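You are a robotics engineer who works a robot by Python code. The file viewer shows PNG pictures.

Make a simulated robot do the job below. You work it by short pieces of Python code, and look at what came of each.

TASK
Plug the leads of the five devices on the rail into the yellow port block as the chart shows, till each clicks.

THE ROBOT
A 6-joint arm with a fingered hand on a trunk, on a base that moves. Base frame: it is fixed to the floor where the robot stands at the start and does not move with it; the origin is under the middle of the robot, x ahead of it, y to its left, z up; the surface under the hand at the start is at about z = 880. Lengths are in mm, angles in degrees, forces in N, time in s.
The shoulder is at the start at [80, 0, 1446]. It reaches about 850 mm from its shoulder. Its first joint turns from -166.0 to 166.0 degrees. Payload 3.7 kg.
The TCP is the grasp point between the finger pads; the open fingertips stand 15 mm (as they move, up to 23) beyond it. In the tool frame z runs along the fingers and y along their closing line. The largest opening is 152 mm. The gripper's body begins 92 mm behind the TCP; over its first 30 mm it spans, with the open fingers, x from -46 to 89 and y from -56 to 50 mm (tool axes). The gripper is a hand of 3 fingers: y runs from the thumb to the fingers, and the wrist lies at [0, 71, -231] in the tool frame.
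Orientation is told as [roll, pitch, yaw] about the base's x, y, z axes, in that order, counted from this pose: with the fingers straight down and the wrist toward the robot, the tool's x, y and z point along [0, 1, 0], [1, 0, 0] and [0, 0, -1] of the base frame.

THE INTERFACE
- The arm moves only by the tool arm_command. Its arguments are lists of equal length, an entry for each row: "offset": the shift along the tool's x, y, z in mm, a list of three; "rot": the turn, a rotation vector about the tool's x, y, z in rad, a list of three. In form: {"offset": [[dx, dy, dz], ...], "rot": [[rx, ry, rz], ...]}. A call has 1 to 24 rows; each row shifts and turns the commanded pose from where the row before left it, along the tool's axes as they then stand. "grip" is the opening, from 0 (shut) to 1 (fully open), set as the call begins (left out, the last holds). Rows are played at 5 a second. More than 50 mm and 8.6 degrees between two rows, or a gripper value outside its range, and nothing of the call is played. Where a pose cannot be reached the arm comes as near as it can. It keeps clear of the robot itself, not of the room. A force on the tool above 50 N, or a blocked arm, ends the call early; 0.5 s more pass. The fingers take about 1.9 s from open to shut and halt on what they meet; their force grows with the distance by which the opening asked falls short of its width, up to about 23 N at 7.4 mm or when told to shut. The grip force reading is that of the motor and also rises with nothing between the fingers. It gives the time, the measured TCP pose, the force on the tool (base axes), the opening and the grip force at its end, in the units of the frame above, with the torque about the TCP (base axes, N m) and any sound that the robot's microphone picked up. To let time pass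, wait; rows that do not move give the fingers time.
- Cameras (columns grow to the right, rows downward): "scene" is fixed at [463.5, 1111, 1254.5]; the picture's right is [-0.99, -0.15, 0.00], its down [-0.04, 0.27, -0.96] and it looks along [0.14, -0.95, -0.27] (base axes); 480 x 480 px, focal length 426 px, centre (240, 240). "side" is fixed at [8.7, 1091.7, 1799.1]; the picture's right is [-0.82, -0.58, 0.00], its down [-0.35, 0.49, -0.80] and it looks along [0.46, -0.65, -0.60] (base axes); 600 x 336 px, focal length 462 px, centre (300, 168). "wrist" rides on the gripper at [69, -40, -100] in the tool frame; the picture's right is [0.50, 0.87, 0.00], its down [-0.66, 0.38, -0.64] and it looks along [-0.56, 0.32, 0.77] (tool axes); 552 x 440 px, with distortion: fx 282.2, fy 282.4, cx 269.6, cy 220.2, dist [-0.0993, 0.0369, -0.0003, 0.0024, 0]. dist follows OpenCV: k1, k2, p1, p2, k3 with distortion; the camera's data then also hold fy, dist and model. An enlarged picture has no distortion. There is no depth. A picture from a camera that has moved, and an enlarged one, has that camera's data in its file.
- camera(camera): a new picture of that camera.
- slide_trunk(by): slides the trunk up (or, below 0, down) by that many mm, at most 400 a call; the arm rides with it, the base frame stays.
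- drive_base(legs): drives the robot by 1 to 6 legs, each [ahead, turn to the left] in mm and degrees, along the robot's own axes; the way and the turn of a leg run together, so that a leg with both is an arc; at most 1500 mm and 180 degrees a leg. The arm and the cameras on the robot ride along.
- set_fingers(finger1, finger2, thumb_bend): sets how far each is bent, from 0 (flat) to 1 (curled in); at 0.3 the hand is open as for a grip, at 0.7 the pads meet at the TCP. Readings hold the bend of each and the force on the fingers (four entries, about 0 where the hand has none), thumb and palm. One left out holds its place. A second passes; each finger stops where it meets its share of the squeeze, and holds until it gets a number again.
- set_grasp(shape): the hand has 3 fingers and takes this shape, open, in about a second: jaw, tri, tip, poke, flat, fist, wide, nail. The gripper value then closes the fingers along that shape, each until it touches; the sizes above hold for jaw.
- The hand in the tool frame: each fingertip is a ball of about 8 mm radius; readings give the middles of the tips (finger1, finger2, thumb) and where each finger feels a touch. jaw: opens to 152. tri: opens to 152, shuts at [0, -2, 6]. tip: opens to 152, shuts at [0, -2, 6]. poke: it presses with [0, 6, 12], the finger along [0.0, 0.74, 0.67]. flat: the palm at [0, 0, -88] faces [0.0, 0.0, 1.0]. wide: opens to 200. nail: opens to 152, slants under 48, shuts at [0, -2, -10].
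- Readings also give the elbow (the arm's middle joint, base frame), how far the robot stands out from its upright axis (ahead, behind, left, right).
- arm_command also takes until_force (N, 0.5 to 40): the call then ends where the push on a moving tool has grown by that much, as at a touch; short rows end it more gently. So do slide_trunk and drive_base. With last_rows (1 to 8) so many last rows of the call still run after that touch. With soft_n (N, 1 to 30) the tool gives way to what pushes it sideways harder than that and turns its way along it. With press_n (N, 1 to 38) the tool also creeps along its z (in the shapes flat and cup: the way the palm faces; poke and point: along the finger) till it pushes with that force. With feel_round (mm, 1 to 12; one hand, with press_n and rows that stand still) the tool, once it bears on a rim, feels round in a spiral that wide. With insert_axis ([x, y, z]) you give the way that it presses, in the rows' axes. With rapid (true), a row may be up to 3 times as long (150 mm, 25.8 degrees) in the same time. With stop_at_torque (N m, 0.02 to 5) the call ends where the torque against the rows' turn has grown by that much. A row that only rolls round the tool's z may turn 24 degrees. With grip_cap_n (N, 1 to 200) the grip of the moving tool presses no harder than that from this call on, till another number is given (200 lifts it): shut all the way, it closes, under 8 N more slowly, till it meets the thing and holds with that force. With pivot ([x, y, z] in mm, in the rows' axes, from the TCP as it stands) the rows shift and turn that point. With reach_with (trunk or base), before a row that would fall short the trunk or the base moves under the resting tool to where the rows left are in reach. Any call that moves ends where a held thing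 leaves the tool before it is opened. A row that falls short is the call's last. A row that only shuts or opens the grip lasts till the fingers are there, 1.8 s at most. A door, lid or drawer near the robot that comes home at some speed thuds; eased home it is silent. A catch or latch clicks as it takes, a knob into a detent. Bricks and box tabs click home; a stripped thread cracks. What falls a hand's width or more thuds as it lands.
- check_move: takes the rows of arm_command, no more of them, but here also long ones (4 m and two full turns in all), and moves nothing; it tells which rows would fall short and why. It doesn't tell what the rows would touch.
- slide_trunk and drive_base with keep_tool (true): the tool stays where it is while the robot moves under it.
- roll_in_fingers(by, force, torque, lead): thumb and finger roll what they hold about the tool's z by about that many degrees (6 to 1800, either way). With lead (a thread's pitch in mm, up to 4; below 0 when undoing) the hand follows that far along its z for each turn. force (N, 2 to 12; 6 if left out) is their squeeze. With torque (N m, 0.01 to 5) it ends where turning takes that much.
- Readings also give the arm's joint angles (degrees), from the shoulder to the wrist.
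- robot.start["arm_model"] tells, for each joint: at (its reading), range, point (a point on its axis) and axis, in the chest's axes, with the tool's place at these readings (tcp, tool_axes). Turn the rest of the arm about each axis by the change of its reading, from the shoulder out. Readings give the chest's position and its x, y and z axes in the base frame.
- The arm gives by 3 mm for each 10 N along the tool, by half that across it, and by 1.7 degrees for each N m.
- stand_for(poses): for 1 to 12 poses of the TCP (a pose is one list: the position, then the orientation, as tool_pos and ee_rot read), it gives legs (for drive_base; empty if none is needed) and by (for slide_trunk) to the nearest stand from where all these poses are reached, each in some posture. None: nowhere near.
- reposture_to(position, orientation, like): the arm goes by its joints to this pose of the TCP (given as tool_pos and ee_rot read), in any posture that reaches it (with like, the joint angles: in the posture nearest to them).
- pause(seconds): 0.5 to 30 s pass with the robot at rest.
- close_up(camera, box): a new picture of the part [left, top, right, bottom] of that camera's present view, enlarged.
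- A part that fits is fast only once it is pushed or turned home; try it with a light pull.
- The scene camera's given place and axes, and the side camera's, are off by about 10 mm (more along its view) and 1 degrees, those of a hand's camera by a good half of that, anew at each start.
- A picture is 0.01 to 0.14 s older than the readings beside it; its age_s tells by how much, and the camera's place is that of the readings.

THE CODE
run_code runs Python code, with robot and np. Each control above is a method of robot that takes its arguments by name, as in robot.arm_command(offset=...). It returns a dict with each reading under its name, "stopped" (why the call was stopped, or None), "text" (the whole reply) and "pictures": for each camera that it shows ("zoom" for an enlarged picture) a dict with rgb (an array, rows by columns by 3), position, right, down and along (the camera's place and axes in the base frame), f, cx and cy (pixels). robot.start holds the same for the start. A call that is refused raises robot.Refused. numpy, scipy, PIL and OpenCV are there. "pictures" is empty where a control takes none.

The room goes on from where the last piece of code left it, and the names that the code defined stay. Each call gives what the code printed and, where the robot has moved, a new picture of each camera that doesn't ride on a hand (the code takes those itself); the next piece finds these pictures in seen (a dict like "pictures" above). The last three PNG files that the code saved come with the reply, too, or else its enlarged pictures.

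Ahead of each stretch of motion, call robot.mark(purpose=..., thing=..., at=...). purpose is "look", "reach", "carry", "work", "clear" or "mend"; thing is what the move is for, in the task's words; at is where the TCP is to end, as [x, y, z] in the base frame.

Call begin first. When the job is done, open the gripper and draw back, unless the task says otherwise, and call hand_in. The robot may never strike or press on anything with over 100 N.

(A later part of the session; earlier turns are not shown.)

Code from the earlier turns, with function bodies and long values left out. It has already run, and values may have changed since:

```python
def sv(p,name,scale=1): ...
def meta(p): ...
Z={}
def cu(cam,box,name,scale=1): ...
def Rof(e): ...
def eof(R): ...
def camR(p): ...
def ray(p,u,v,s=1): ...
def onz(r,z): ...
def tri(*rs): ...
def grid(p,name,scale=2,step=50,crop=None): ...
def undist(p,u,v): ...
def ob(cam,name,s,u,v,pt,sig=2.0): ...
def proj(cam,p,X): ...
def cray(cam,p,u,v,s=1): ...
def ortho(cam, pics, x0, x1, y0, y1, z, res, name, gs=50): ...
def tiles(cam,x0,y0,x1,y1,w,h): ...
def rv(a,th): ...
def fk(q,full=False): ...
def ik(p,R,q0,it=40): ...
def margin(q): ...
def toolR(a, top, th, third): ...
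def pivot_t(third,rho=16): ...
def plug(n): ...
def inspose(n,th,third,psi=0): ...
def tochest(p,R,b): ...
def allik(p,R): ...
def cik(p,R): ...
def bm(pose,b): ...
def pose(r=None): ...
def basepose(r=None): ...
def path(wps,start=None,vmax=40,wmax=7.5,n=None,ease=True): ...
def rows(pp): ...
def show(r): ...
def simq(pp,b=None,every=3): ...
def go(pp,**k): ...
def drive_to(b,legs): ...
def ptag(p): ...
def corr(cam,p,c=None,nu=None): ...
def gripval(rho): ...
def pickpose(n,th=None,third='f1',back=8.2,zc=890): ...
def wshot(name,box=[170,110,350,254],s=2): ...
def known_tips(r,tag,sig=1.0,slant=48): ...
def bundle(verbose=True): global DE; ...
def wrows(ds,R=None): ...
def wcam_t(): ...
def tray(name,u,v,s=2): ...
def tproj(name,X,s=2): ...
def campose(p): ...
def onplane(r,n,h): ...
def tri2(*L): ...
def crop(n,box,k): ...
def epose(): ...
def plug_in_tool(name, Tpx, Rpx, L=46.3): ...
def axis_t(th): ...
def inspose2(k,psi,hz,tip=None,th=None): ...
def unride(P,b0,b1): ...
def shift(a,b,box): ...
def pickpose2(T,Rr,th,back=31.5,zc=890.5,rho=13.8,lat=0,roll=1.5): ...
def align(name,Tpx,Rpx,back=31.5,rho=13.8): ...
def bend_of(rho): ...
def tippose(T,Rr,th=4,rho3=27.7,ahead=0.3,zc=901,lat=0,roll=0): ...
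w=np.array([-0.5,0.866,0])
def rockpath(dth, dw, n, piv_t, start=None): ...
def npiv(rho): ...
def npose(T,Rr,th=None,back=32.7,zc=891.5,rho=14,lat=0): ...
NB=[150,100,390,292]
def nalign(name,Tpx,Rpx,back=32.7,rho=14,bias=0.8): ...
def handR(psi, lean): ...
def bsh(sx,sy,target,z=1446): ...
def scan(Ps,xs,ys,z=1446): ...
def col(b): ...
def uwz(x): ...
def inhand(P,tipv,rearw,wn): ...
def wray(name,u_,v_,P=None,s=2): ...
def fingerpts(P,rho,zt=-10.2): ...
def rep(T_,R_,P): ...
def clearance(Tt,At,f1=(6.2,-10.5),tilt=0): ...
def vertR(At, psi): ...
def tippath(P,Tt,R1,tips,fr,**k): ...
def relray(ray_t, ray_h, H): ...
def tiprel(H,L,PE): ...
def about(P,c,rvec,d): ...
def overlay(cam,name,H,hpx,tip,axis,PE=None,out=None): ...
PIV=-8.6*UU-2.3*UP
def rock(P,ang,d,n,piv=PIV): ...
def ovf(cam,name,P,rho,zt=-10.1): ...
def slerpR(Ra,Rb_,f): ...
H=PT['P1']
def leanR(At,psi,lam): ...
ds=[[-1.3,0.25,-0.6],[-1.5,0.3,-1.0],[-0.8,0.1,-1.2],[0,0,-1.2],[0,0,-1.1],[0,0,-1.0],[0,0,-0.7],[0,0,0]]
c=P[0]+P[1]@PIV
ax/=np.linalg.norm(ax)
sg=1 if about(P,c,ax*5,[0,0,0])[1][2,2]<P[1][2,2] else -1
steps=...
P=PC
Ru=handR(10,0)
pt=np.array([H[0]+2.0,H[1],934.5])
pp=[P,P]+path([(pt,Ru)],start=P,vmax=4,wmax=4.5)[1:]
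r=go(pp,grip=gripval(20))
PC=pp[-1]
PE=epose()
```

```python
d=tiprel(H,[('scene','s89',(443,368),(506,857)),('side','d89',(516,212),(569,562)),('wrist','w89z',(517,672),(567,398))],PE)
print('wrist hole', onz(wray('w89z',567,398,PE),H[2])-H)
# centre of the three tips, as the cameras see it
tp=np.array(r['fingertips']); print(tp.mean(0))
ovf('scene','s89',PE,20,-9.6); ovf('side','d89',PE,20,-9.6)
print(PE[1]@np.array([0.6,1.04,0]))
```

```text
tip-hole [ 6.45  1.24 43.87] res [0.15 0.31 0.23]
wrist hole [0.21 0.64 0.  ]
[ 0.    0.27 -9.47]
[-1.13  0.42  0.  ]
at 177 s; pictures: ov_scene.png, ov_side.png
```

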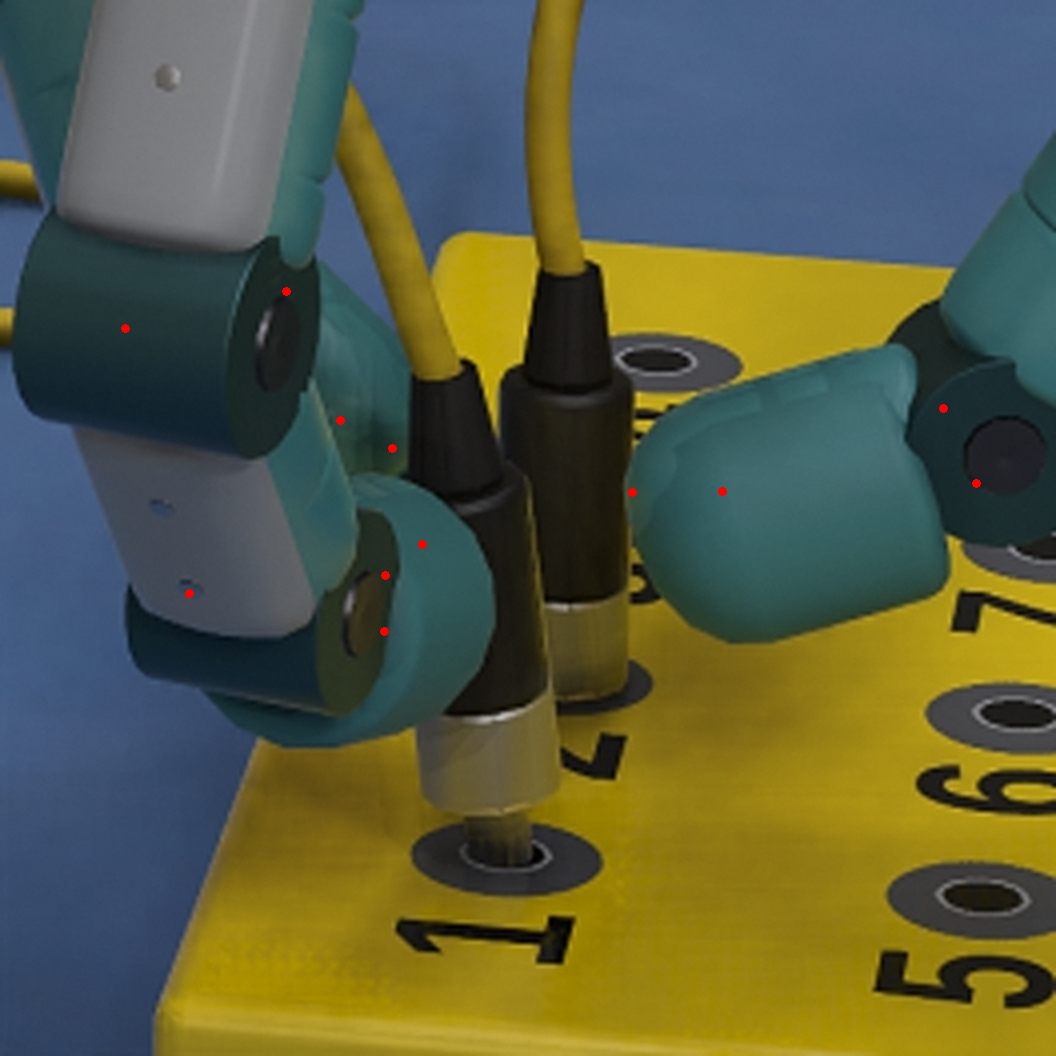

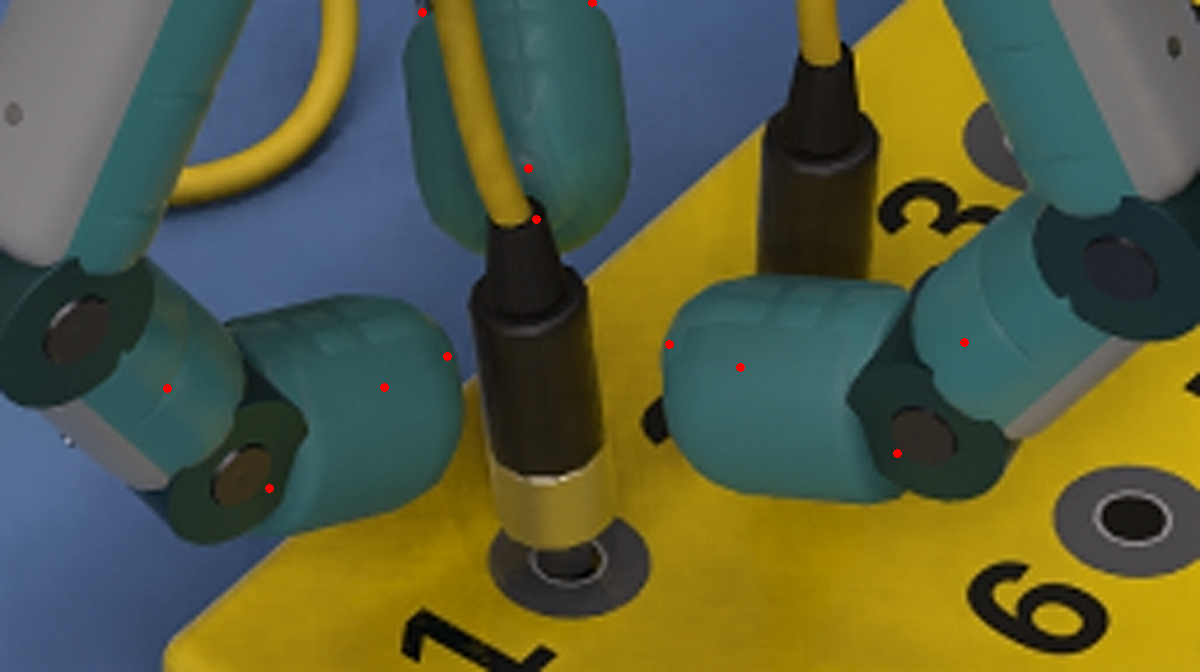

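```python
ds=[[0.5,0,0.4],[0,0,0.4],[0,0,0],[0,0,0],[-0.9,-0.15,0],[-1.3,-0.2,0],[-1.3,-0.2,-0.3],[0,0,0],[0,0,0]]
r=show(robot.arm_command(**wrows(ds,PC[1]),grip=0,grip_cap_n=18))
PC=(PC[0]+np.sum(ds,0),PC[1]); PE=epose(); print(PE[0],PC[0])
wshot('w90z',NB); cu('scene',[268,258,312,302],'s90',2.2); cu('side',[300,204,342,228],'d90',2)
```

```text
t 179.7 pos [500.5, 303.8, 935.2] rot [0.2, 0.1, 129.7] F [0.8, 1.4, 0.2] T [0.02, -0.02, -0.05] stopped: None
  open 6.3 bend [0.73, 0.73, 0.6] ff [11.0, 13.1, 0.0, 0.0, 11.9, 0.0] tips [[10.9, 6.5, -9.6], [-9.5, 5.7, -10.3], [-0.3, -11.7, -9.5]] q [75.0, -17.5, 0.0, 120.0, -32.1, -78.1, -126.7] base [247.1, 270.7, 78.3] 1479.0
  >> mean force: [0.73, 0.71, 0.26]
  >> touch: [[4.8, 2.5, -5.7], [-5.3, 3.1, -6.8], [0.0, -6.4, -10.0]]
  >> joints allow a turn about the tool's z of: [50.0, -30.0]
[500.22 303.75 935.35] [498.05 302.29 935.  ]
at 180 s; pictures: scene, side, w90z.png, s90.png, d90.png
```

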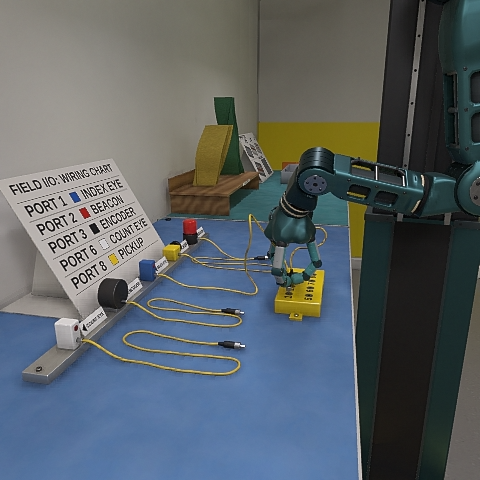

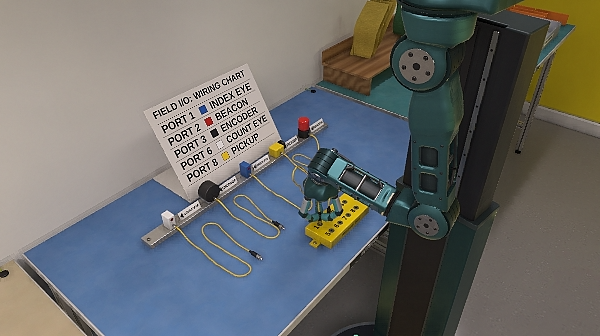

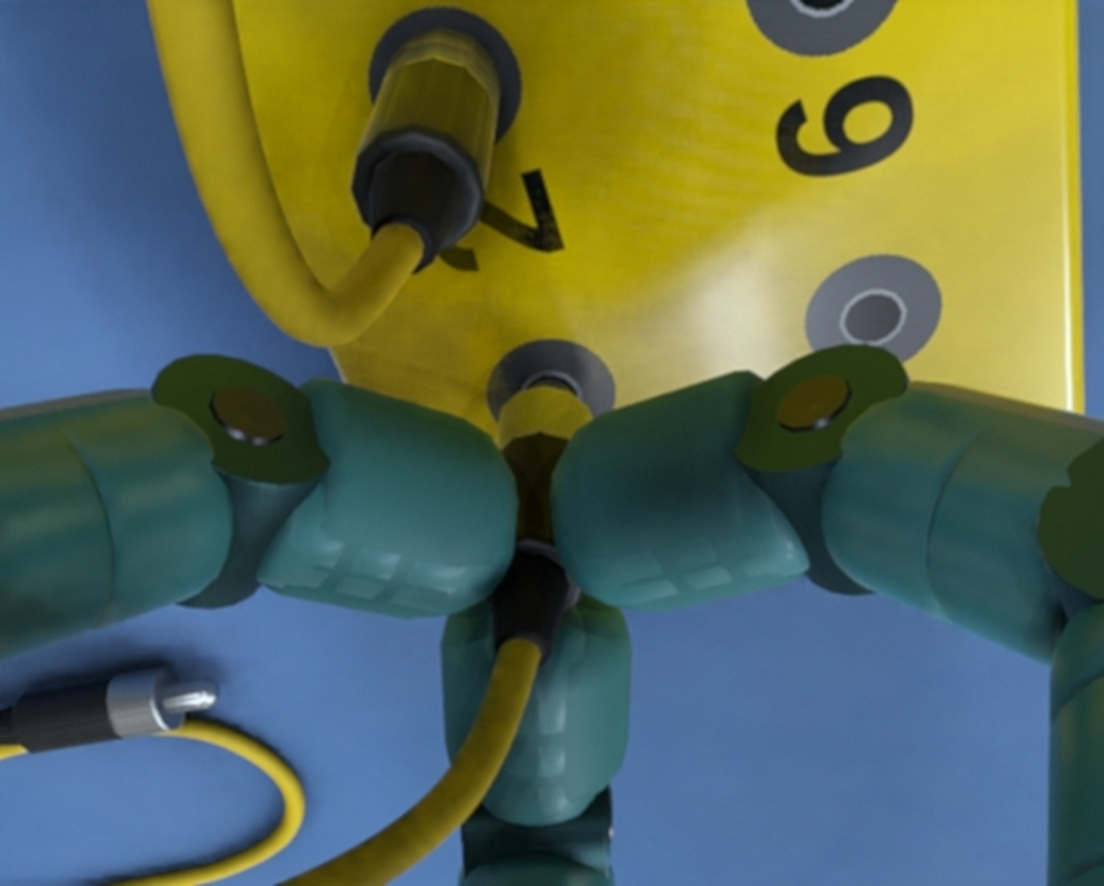

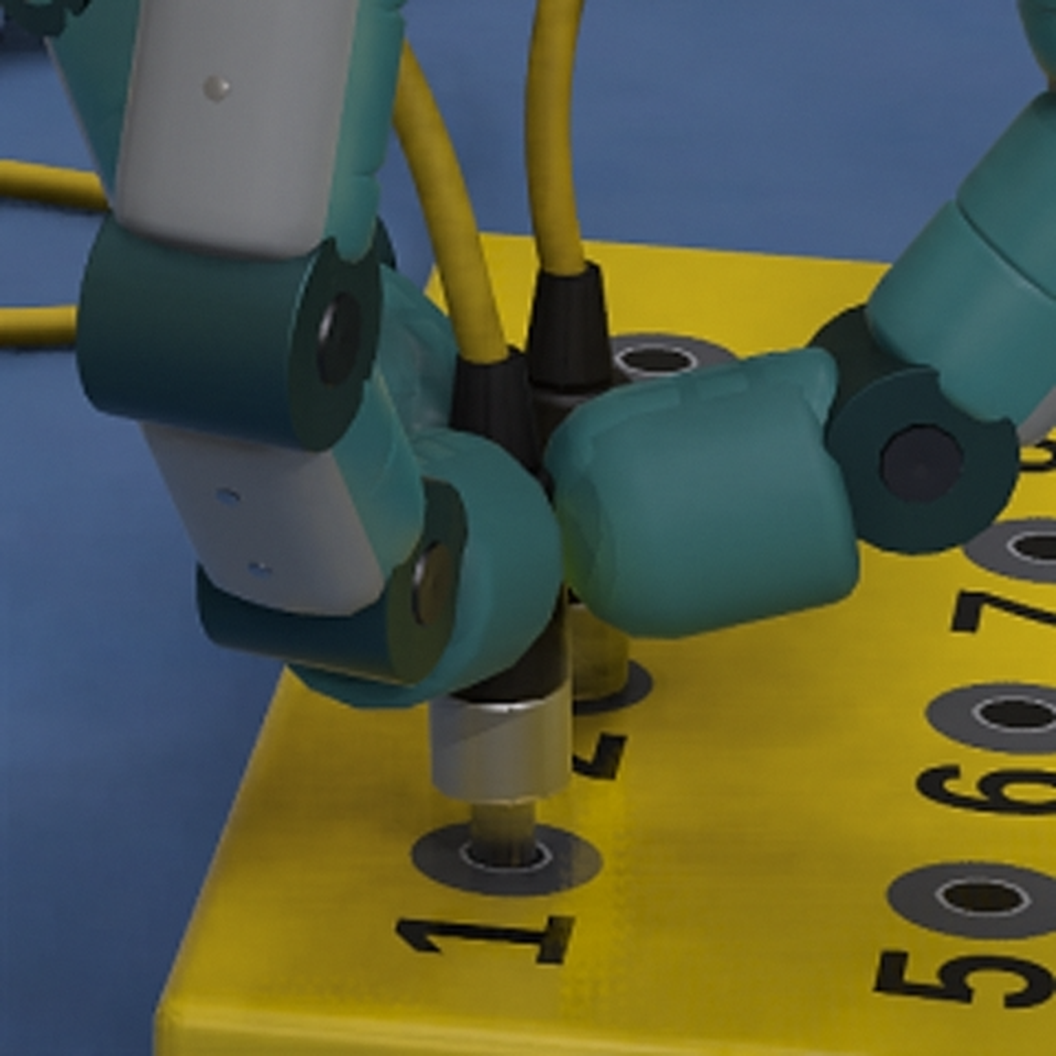

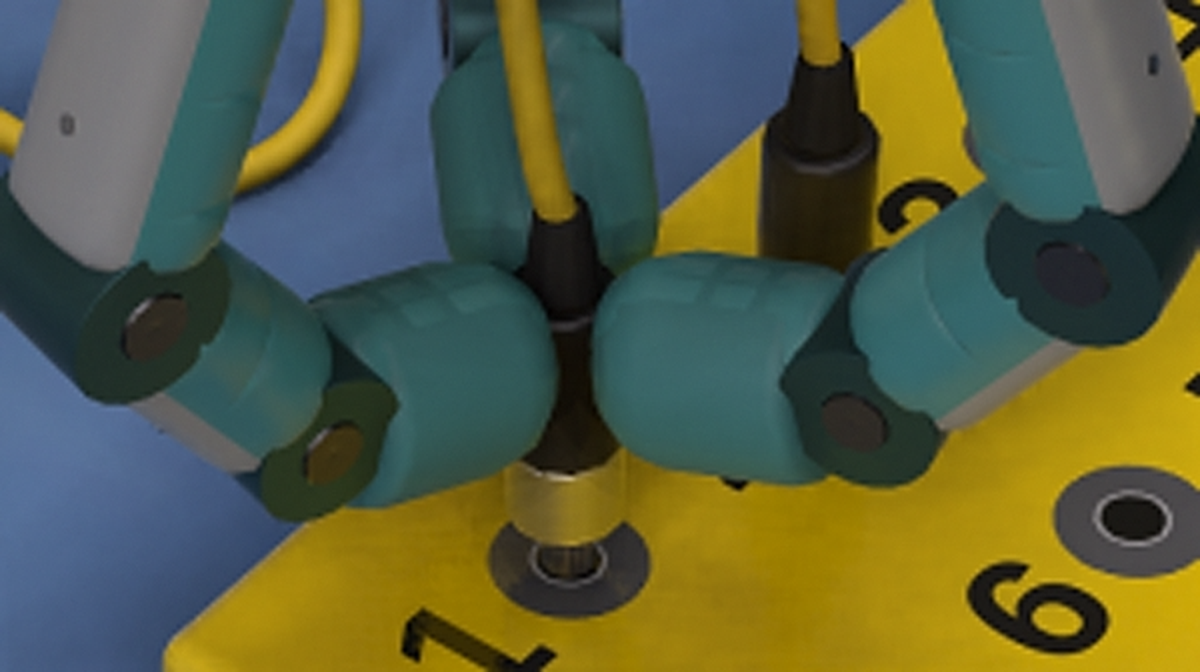

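```python
d=tiprel(H,[('scene','s90',(490,353),(506,857)),('side','d90',(558,208),(569,562)),('wrist','w90z',(521,649),(551,396))],PE)
```

```text
tip-hole [ 2.91 -0.85 44.67] res [0.34 0.39 0.16]
at 180 s; pictures: none, as the robot has not moved
```

```python
ds=[[-1.1,0.3,-0.4],[-1.1,0.3,-0.8]]+[[0,0,-1.3]]*9+[[0,0,0]]*2
robot.mark(purpose='work',thing="press index eye's plug home in port 1",at=[499,303,927])
r=show(robot.arm_command(**wrows(ds,PC[1]),until_force=22))
PC=(PC[0]+np.sum(ds,0),PC[1]); PE=epose(); print(PE[0],PC[0])
wshot('w91z',NB); cu('scene',[268,258,312,302],'s91',2.2); cu('side',[300,204,342,228],'d91',2)
```

```text
t 182.5 pos [498.3, 303.0, 925.9] rot [0.0, 0.3, 129.8] F [0.3, 1.4, 12.1] T [0.03, 0.01, 0.02] stopped: None
  open 7.0 bend [0.74, 0.74, 0.92] ff [18.7, 21.0, 0.1, 0.1, 20.2, 0.0] tips [[10.3, 6.2, -9.6], [-9.5, 5.7, -10.3], [0.0, -11.4, -11.5]] q [74.8, -18.0, 0.0, 118.5, -32.5, -76.3, -125.3] base [247.1, 270.7, 78.3] 1478.4
  >> mean force: [-0.14, 1.15, 12.24]
  >> touch: [[5.1, 2.4, -5.8], [-6.7, 2.6, -4.7], [0.1, -5.7, -7.9]]
  >> joints allow a turn about the tool's z of: [60.0, -30.0]
  >> heard: snap
[497.89 303.64 926.6 ] [495.85 302.89 922.1 ]
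at 183 s; pictures: scene, side, w91z.png, s91.png, d91.png
```

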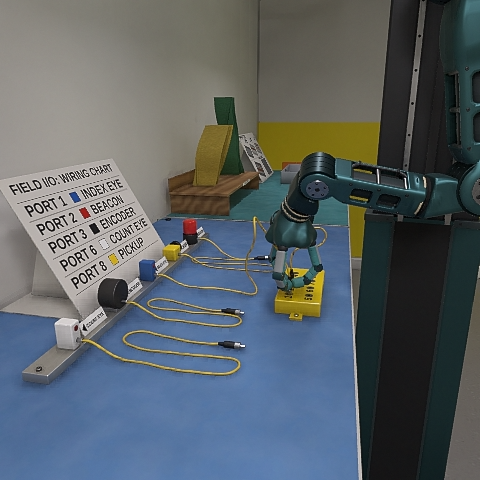

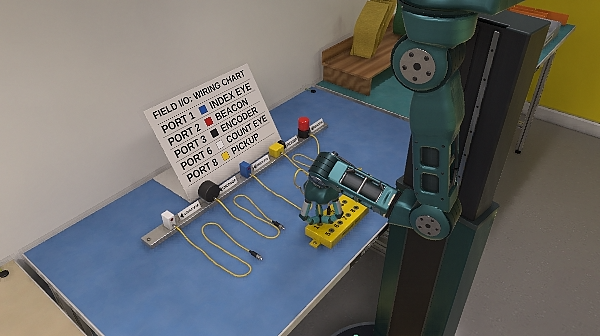

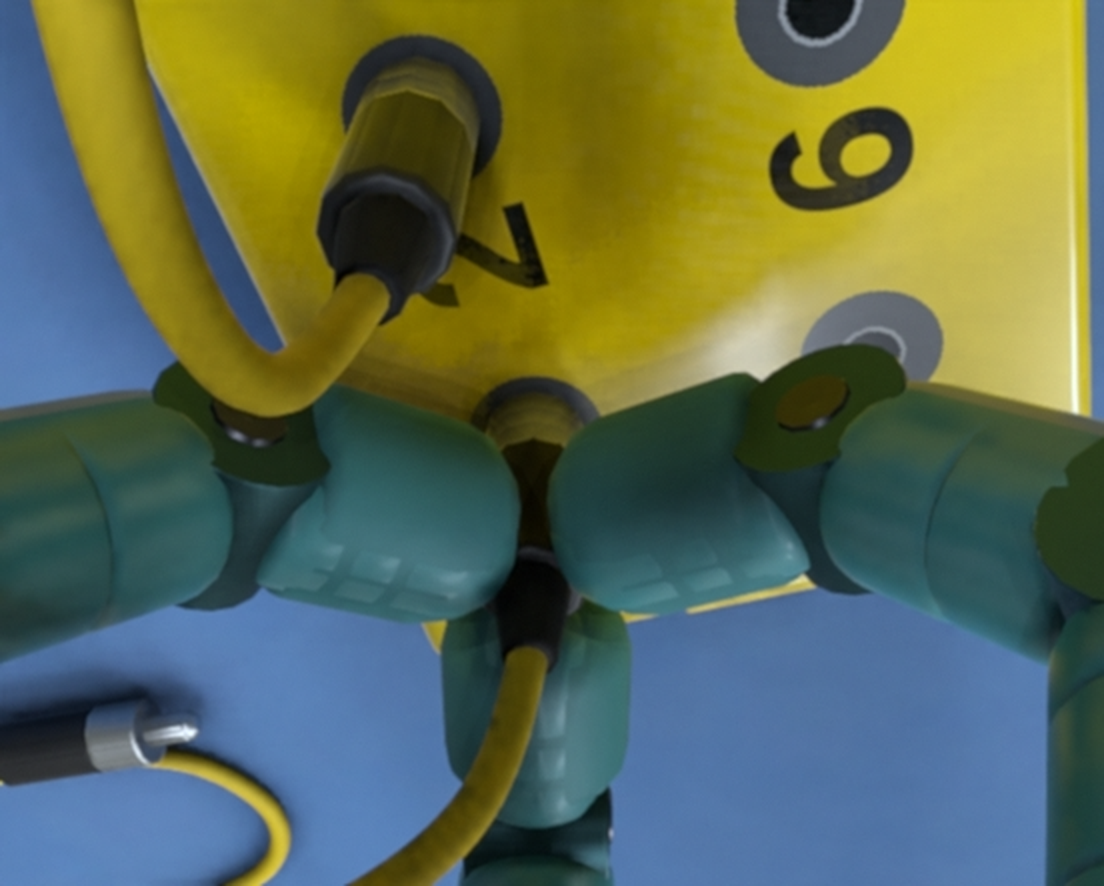

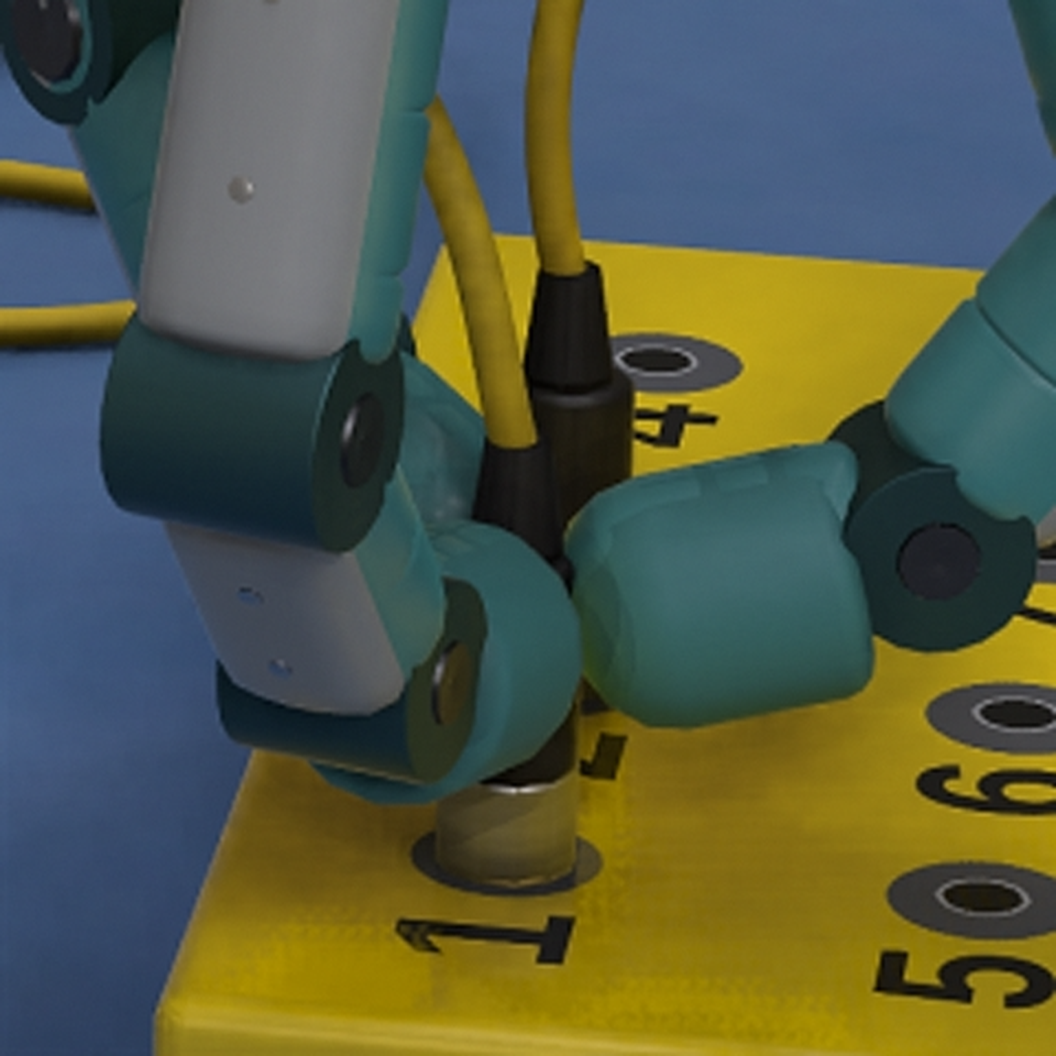

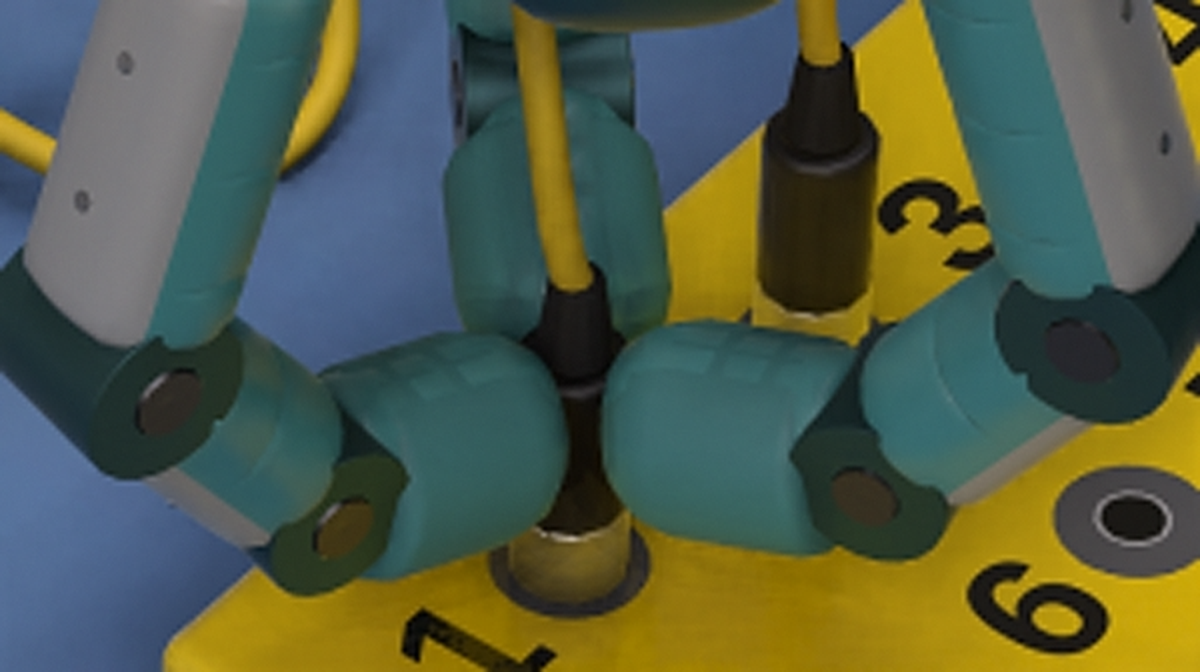

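```python
ds=[[0.4,0,1.5],[0.4,0,2],[0,0,2],[0,0,1.3],[0,0,1.0],[0,0,0],[0,0,0]]
robot.mark(purpose='work',thing="light pull on index eye's plug",at=[499,303,929])
r=show(robot.arm_command(**wrows(ds,PC[1])))
PC=(PC[0]+np.sum(ds,0),PC[1]); PE=epose(); print(PE[0],PC[0])
cu('scene',[268,258,312,302],'s92',2.2); cu('scene',[130,190,340,400],'s92b',2.2); cu('side',[190,130,370,290],'d92b',2)
```

```text
t 184.0 pos [498.3, 303.4, 926.6] rot [0.2, 0.0, 129.7] F [-0.2, 2.6, 0.6] T [0.05, -0.04, 0.01] stopped: None
  open 6.3 bend [0.74, 0.73, 0.92] ff [14.4, 16.5, 0.1, 0.1, 15.6, 0.0] tips [[10.9, 6.5, -9.5], [-9.5, 5.7, -10.3], [-0.7, -11.4, -11.4]] q [75.0, -17.9, 0.0, 118.8, -32.2, -76.8, -125.8] base [247.1, 270.7, 78.3] 1477.0
  >> mean force: [0.64, 2.31, 0.13]
  >> touch: [[5.0, 3.5, -6.9], [-6.0, 2.7, -7.2], [-0.2, -5.9, -8.3]]
  >> joints allow a turn about the tool's z of: [50.0, -30.0]
[498.39 303.6  926.88] [496.65 302.89 929.9 ]
at 184 s; pictures: scene, side, s92.png, s92b.png, d92b.png
```

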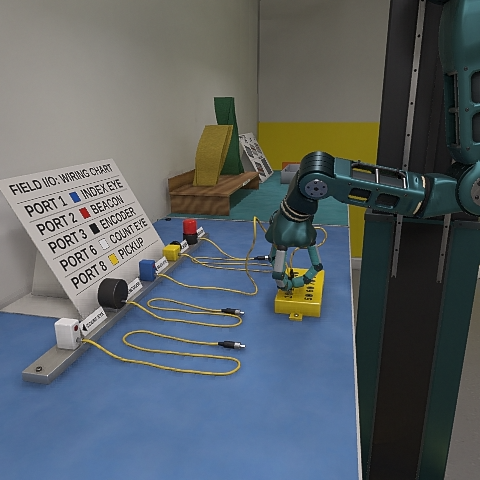

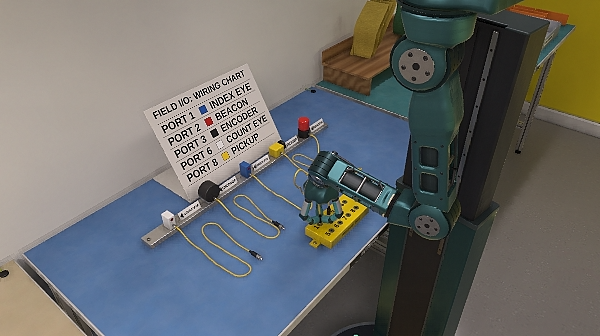

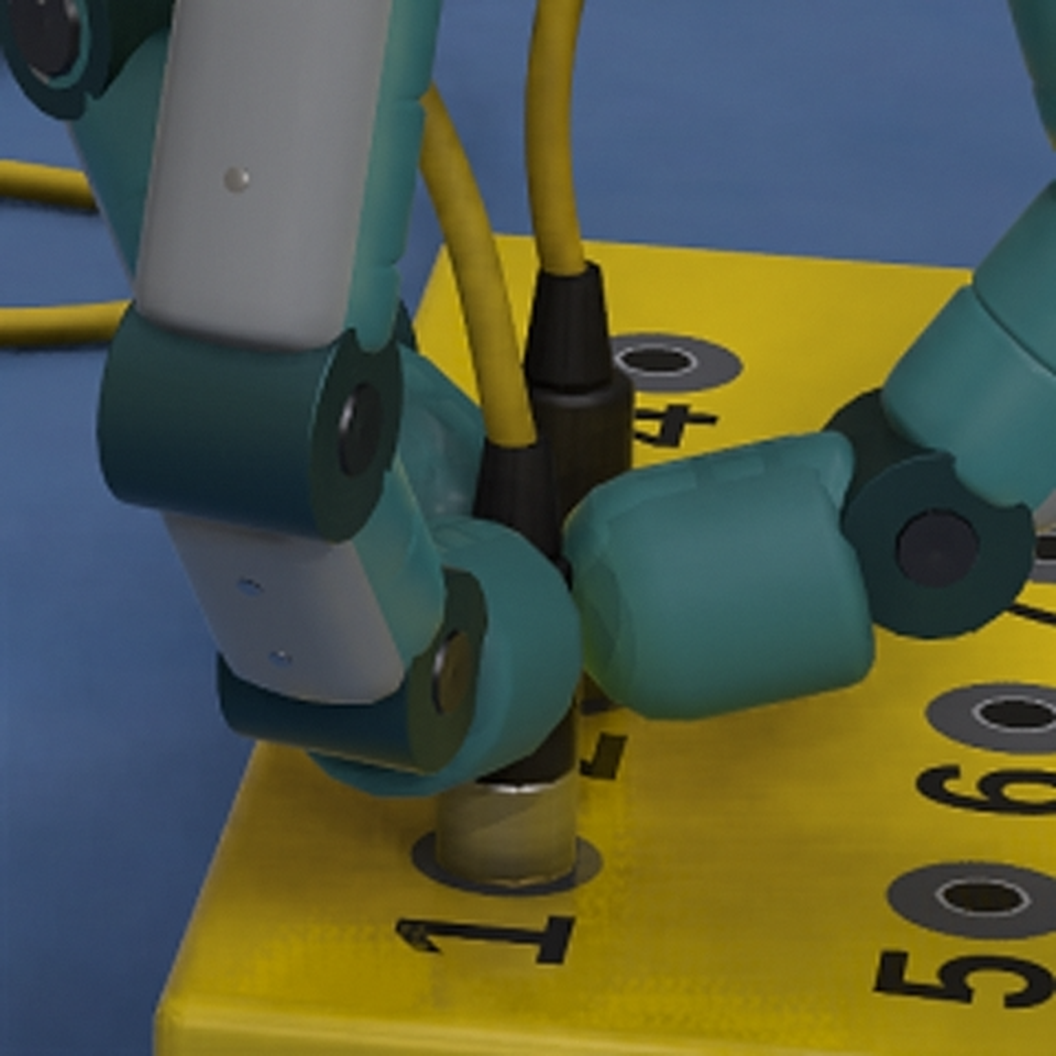

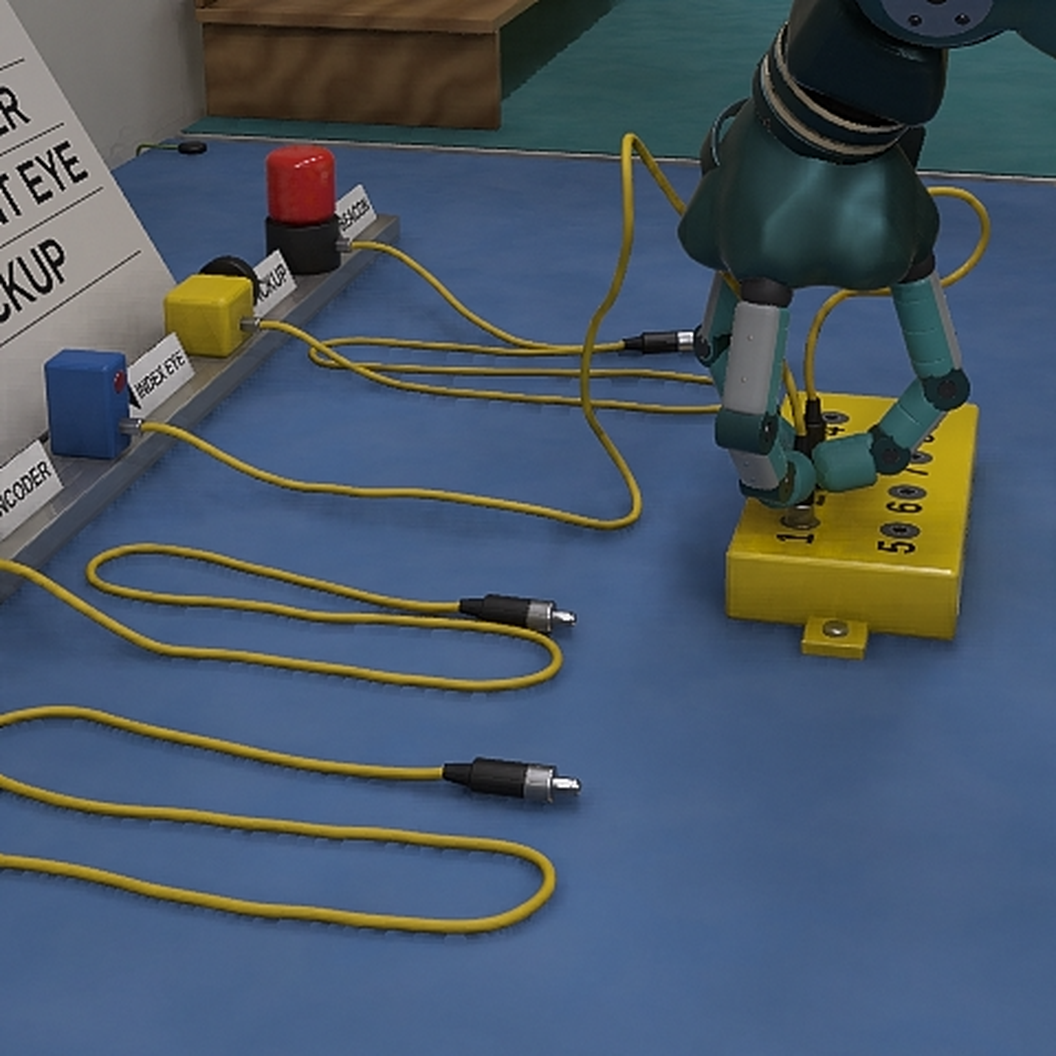

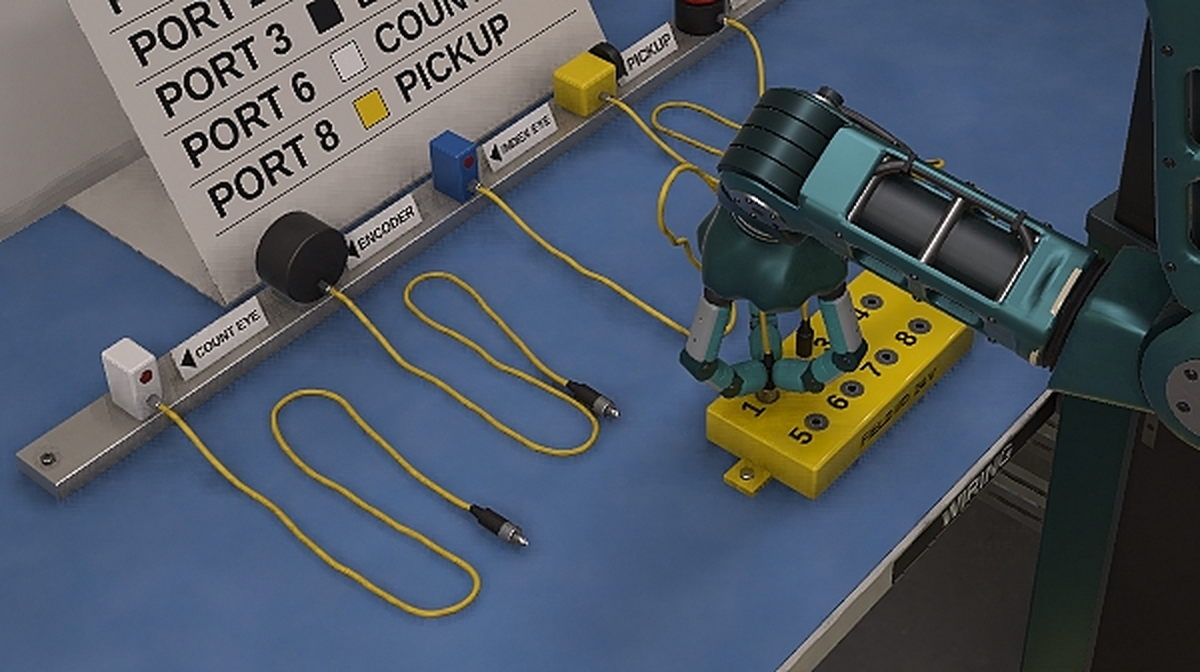

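```python
ds=[[0,0.3,1.3],[0,0.3,1.3],[0,0,0],[0,0,0],[0,0,0]]
r=show(robot.arm_command(**wrows(ds,PC[1])))
PC=(PC[0]+np.sum(ds,0),PC[1]); PE=epose(); print(PE[0],PC[0])
cu('scene',[268,258,312,302],'s93',2.2); cu('scene',[212,295,252,335],'s93b',2.2); cu('side',[264,212,296,232],'d93b',2)
for s_,d_ in [((630,135),(680,168)),((588,370),(672,242)),((635,515),(730,325))]:
    print(tri2(('scene','s92b',*s_,2.2),('side','d92b',*d_,2)))
```

```text
t 185.1 pos [498.1, 303.6, 928.9] rot [0.2, 0.0, 129.7] F [0.1, 0.1, -3.0] T [0.0, -0.02, -0.01] stopped: None
  open 5.3 bend [0.74, 0.73, 0.92] ff [13.5, 14.9, 0.1, 0.0, 14.4, 0.1] tips [[10.9, 6.5, -9.5], [-9.9, 6.0, -8.4], [-0.2, -12.3, -10.1]] q [74.9, -17.9, 0.0, 119.1, -32.3, -77.2, -125.9] base [247.1, 270.7, 78.3] 1477.1
  >> mean force: [0.28, 0.74, -2.92]
  >> touch: [[5.0, 3.2, -7.0], [-6.2, 2.9, -6.0], [1.2, -6.9, -9.0]]
  >> joints allow a turn about the tool's z of: [50.0, -30.0]
[498.74 304.08 928.89] [496.65 303.49 932.5 ]
(array([ 568.47,  304.49, 1067.75]), [np.float64(0.1906522804489703), np.float64(0.19065228044872043)])
(array([595.28, 268.92, 963.5 ]), [np.float64(7.4955384823777225), np.float64(7.495538482377584)])
(array([575.09, 232.34, 879.31]), [np.float64(1.3056195180036774), np.float64(1.305619518003499)])
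at 185 s; pictures: scene, side, s93.png, s93b.png, d93b.png
```

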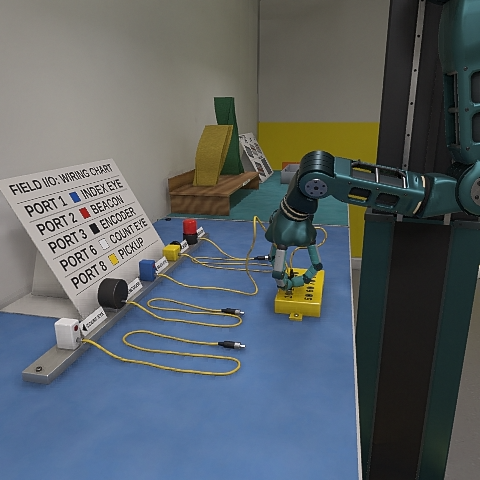

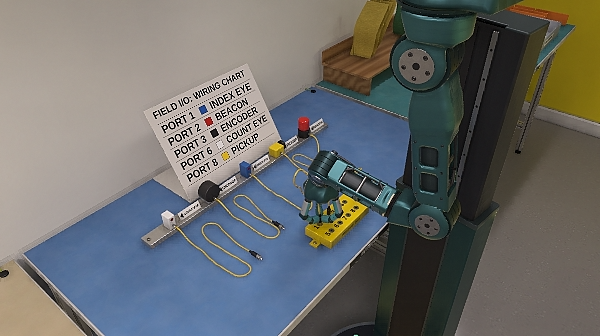

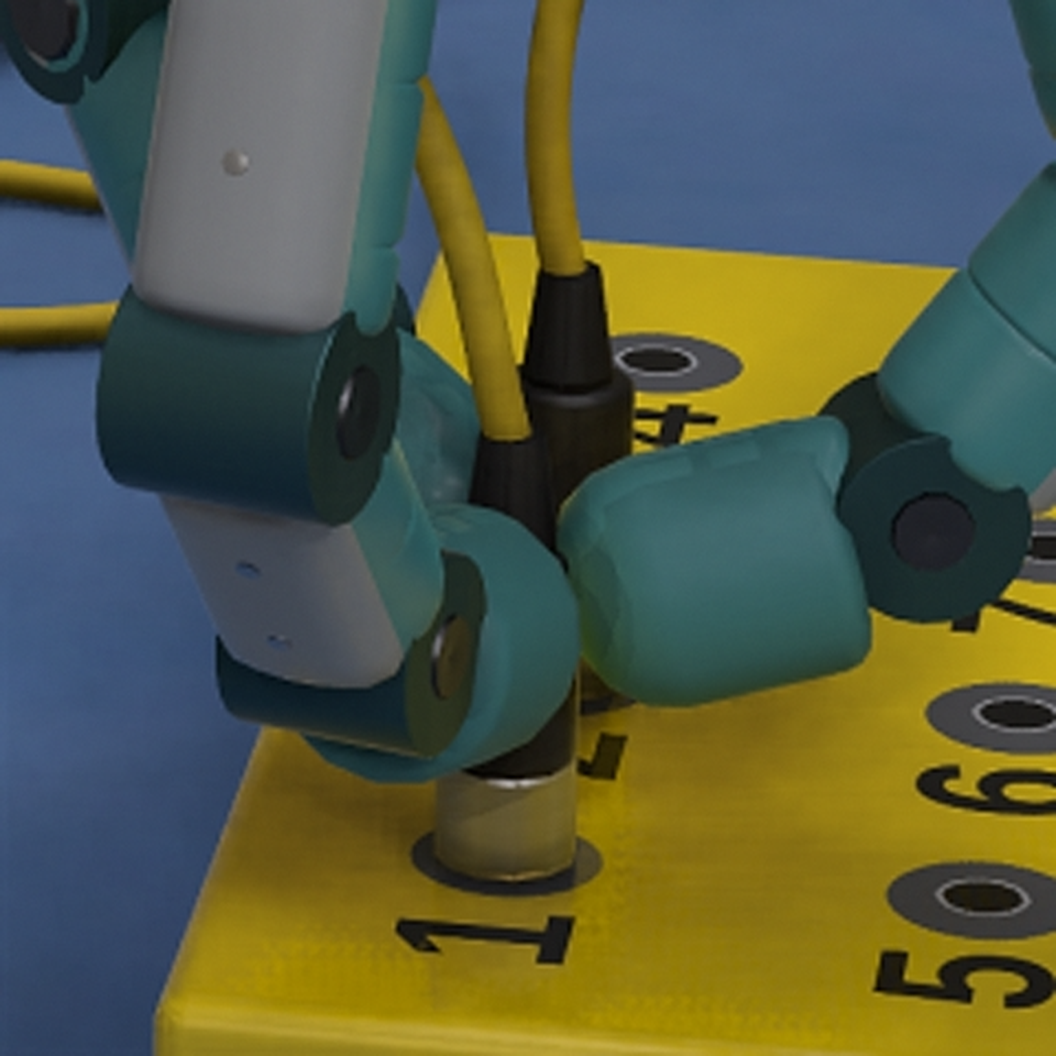

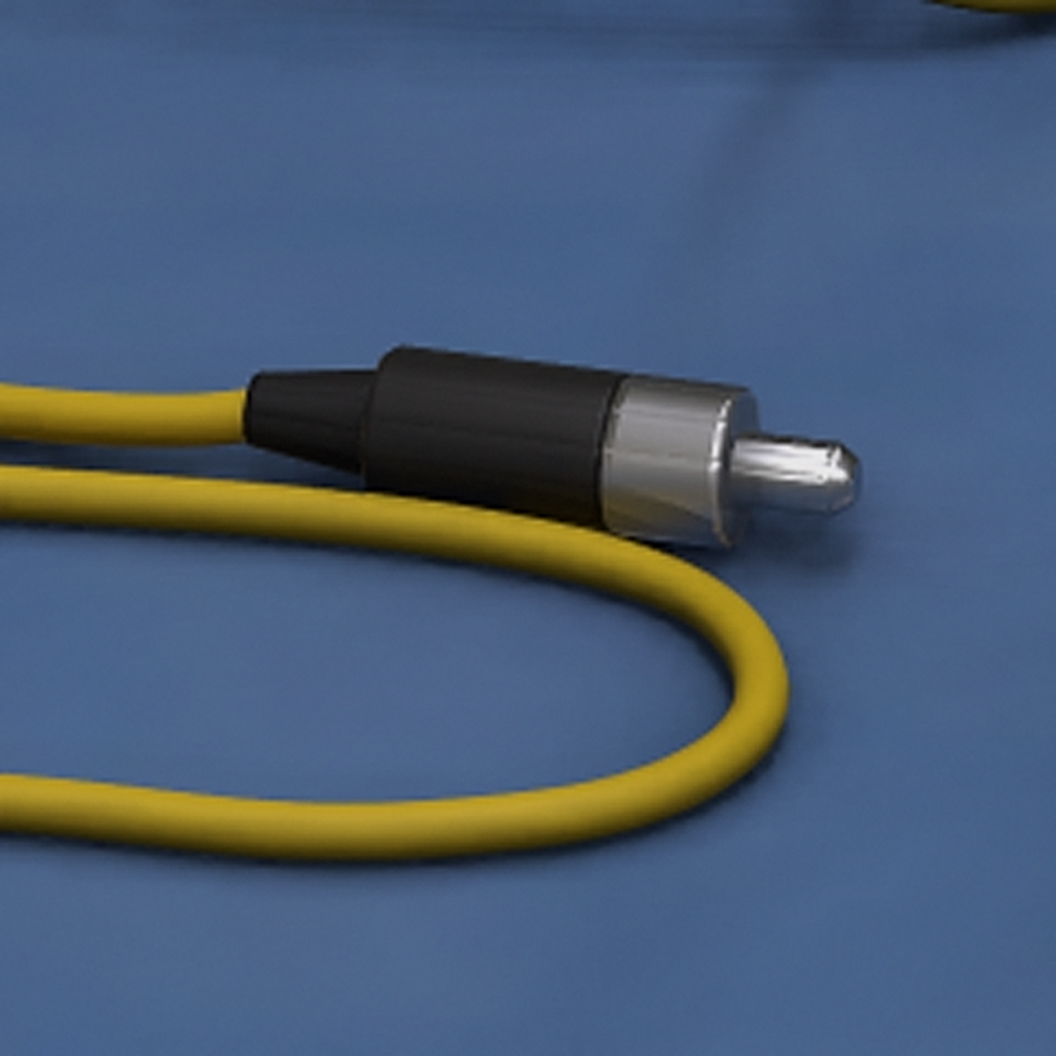

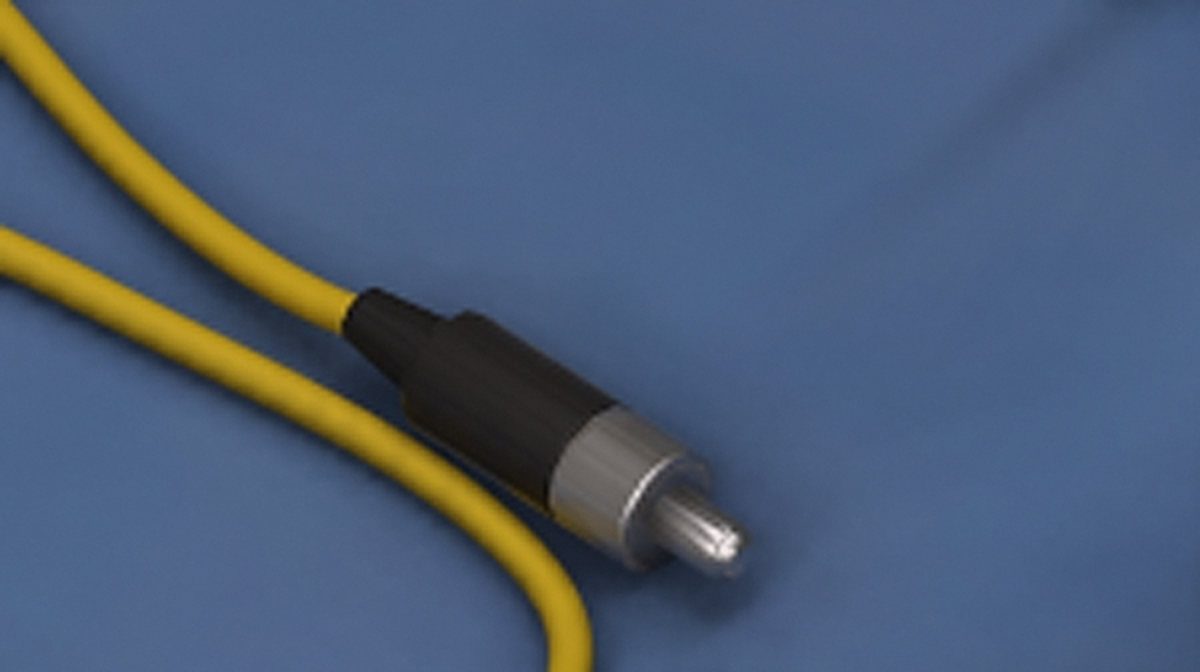

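```python
Tb,res=tri2(('scene','s93b',860,475,2.2),('side','d93b',735,552,2)); Rb2,res2=tri2(('scene','s93b',247,408,2.2),('side','d93b',357,310,2)); print(Tb,res,Rb2,res2)
PG=npose(Tb,Rb2,th=31,back=36,zc=892.2); print(PG[0],eof(PG[1]))
fingerpts(PG,18.6)
b0=basepose(); print(b0,bm(PG,b0))
# lead beside the plug
for px in [(200,497),(400,520),(600,555)]:
    print(onz(cray('scene',Z['s93b'],*px,2.2),883))
for px in [(250,365),(400,452),(520,545)]:
    print(onz(cray('side',Z['d93b'],*px,2),883))
```

```text
[582.02 356.73 887.87] [np.float64(0.20393112619092127), np.float64(0.20393112619096315)] [629.02 350.46 886.64] [np.float64(0.1906491720569429), np.float64(0.1906491720571274)]
[606.55 353.46 887.06] [ 27.49 -14.92 108.74]
f1 [596.  354.9 905.4] [array([596.8, 360.4, 895.1]), array([595.3, 349.3, 895.1])] DIP [581.2 356.8 918.8]
f2 [621.8 367.7 891. ] [array([618.1, 360.6, 882.4]), array([610.6, 367.3, 887.4])] DIP [634.3 383.2 889.2]
th [617.5 335.7 891. ] [array([606.9, 339.1, 887.4]), array([615.8, 343.5, 882.4])] DIP [625.6 317.5 889.2]
(246.2, 269.2, 78.3, 1477.1) (np.float64(21.210389916699114), array([  71.17,   28.98,   48.08,  -30.62,  -93.79, -112.27]))
[631.25 358.04 883.  ]
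[615.84 359.59 883.  ]
[600.24 363.04 883.  ]
[634.68 358.73 883.  ]
[616.99 359.75 883.  ]
[601.23 362.88 883.  ]
at 185 s; pictures: none, as the robot has not moved
```

```python
Tb=(onz(cray('scene',Z['s93b'],860,475,2.2),886.8)*0.3+onz(cray('side',Z['d93b'],735,552,2),886.8)*0.7)
Rb2=(onz(cray('scene',Z['s93b'],247,408,2.2),886.8)*0.3+onz(cray('side',Z['d93b'],357,310,2),886.8)*0.7); print(Tb,Rb2)
PG=npose(Tb,Rb2,th=31,back=36,zc=892.2); print(PG[0])
Ra=PC[1]; Rg=PG[1]
ds=[[0,0,-2.5],[0,0,-2.5],[0,0,-1]]
P1_=(PC[0]+np.sum(ds,0),Ra)
wps=[(np.array([494,304,954.]),Ra),(np.array([478,322,985.]),Ra),(np.array([490,385,992.]),slerpR(Ra,Rg,0.2)),(np.array([565,405,965.]),slerpR(Ra,Rg,0.65)),(PG[0]+[-4,18,42],slerpR(Ra,Rg,0.95)),(PG[0]+[0,0,20],Rg)]
pp=[P1_,P1_]+path(wps,start=P1_,vmax=22,wmax=6)[1:]
print(len(pp),simq(pp))
if len(pp)<=25:
    show(robot.arm_command(**wrows(ds,Ra),until_force=10))
    robot.mark(purpose='clear',thing="index eye's plug",at=[490,385,992])
    k=11
    robot.mark(purpose='reach',thing="encoder's plug",at=PG[0].round().tolist())
    r=go(pp,grip=gripval(19.5),grip_cap_n=10)
    PC=pp[-1]; PE=epose(); print(PE[0],PC[0])
    wshot('w94z',NB); cu('scene',[240,200,340,300],'s94',2.2)
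```

```text
[582.69 355.47 886.8 ] [628.83 350.65 886.8 ]
[607.3  352.9  887.06]
    0 [496.65 303.49 926.5 ] 28 [  75  -18  119  -32  -76 -126]
    3 [494.57 303.88 950.5 ] 23 [  75  -18  124  -31  -81 -129]
    6 [478.98 336.29 987.96] 14 [  64  -18  133  -35  -94 -125]
    9 [495.33 389.33 991.2 ] 5 [  54   -7  124  -39 -110 -121]
    12 [555.12 404.48 970.1 ] 2 [  59   10  100  -35 -113 -120]
    15 [597.99 380.83 938.81] 8 [  66   22   72  -32 -107 -118]
    18 [607.3  352.9  907.06] 17 [  71   27   56  -31  -98 -116]
19 2.214657421601146
t 186.0 pos [498.4, 303.7, 927.8] rot [0.1, 0.2, 129.7] F [-0.9, 1.2, 4.9] T [0.04, 0.02, 0.02] stopped: None
  open 6.2 bend [0.74, 0.73, 0.92] ff [18.1, 19.0, 0.0, 0.0, 17.3, 0.0] tips [[10.9, 6.5, -9.5], [-9.6, 5.9, -9.3], [0.2, -12.2, -11.1]] q [75.1, -17.8, 0.0, 118.7, -32.2, -76.7, -125.8] base [247.1, 270.7, 78.3] 1478.1
  >> touch: [[5.8, 2.9, -5.2], [-5.5, 3.0, -5.0], [0.1, -5.7, -8.6]]
  >> joints allow a turn about the tool's z of: [60.0, -30.0]
t 191.6 pos [608.7, 352.8, 906.3] rot [27.5, -14.9, 110.2] F [0.5, -0.1, -0.1] T [0.02, -0.05, -0.02] stopped: None
  open 24.4 bend [0.7, 0.7, 0.56] ff [0.1, 0.0, 0.1, 0.0, 0.1, 0.1] tips [[16.5, 9.7, -9.8], [-17.8, 9.4, -9.6], [0.8, -19.5, -10.3]] q [71.0, 27.7, 0.0, 54.5, -31.2, -97.5, -116.0] base [247.1, 270.7, 78.3] 1478.1
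  >> joints allow a turn about the tool's z of: [30.0, -50.0]
[608.67 352.48 906.89] [607.3  352.9  907.06]
at 192 s; pictures: scene, side, w94z.png, s94.png
```

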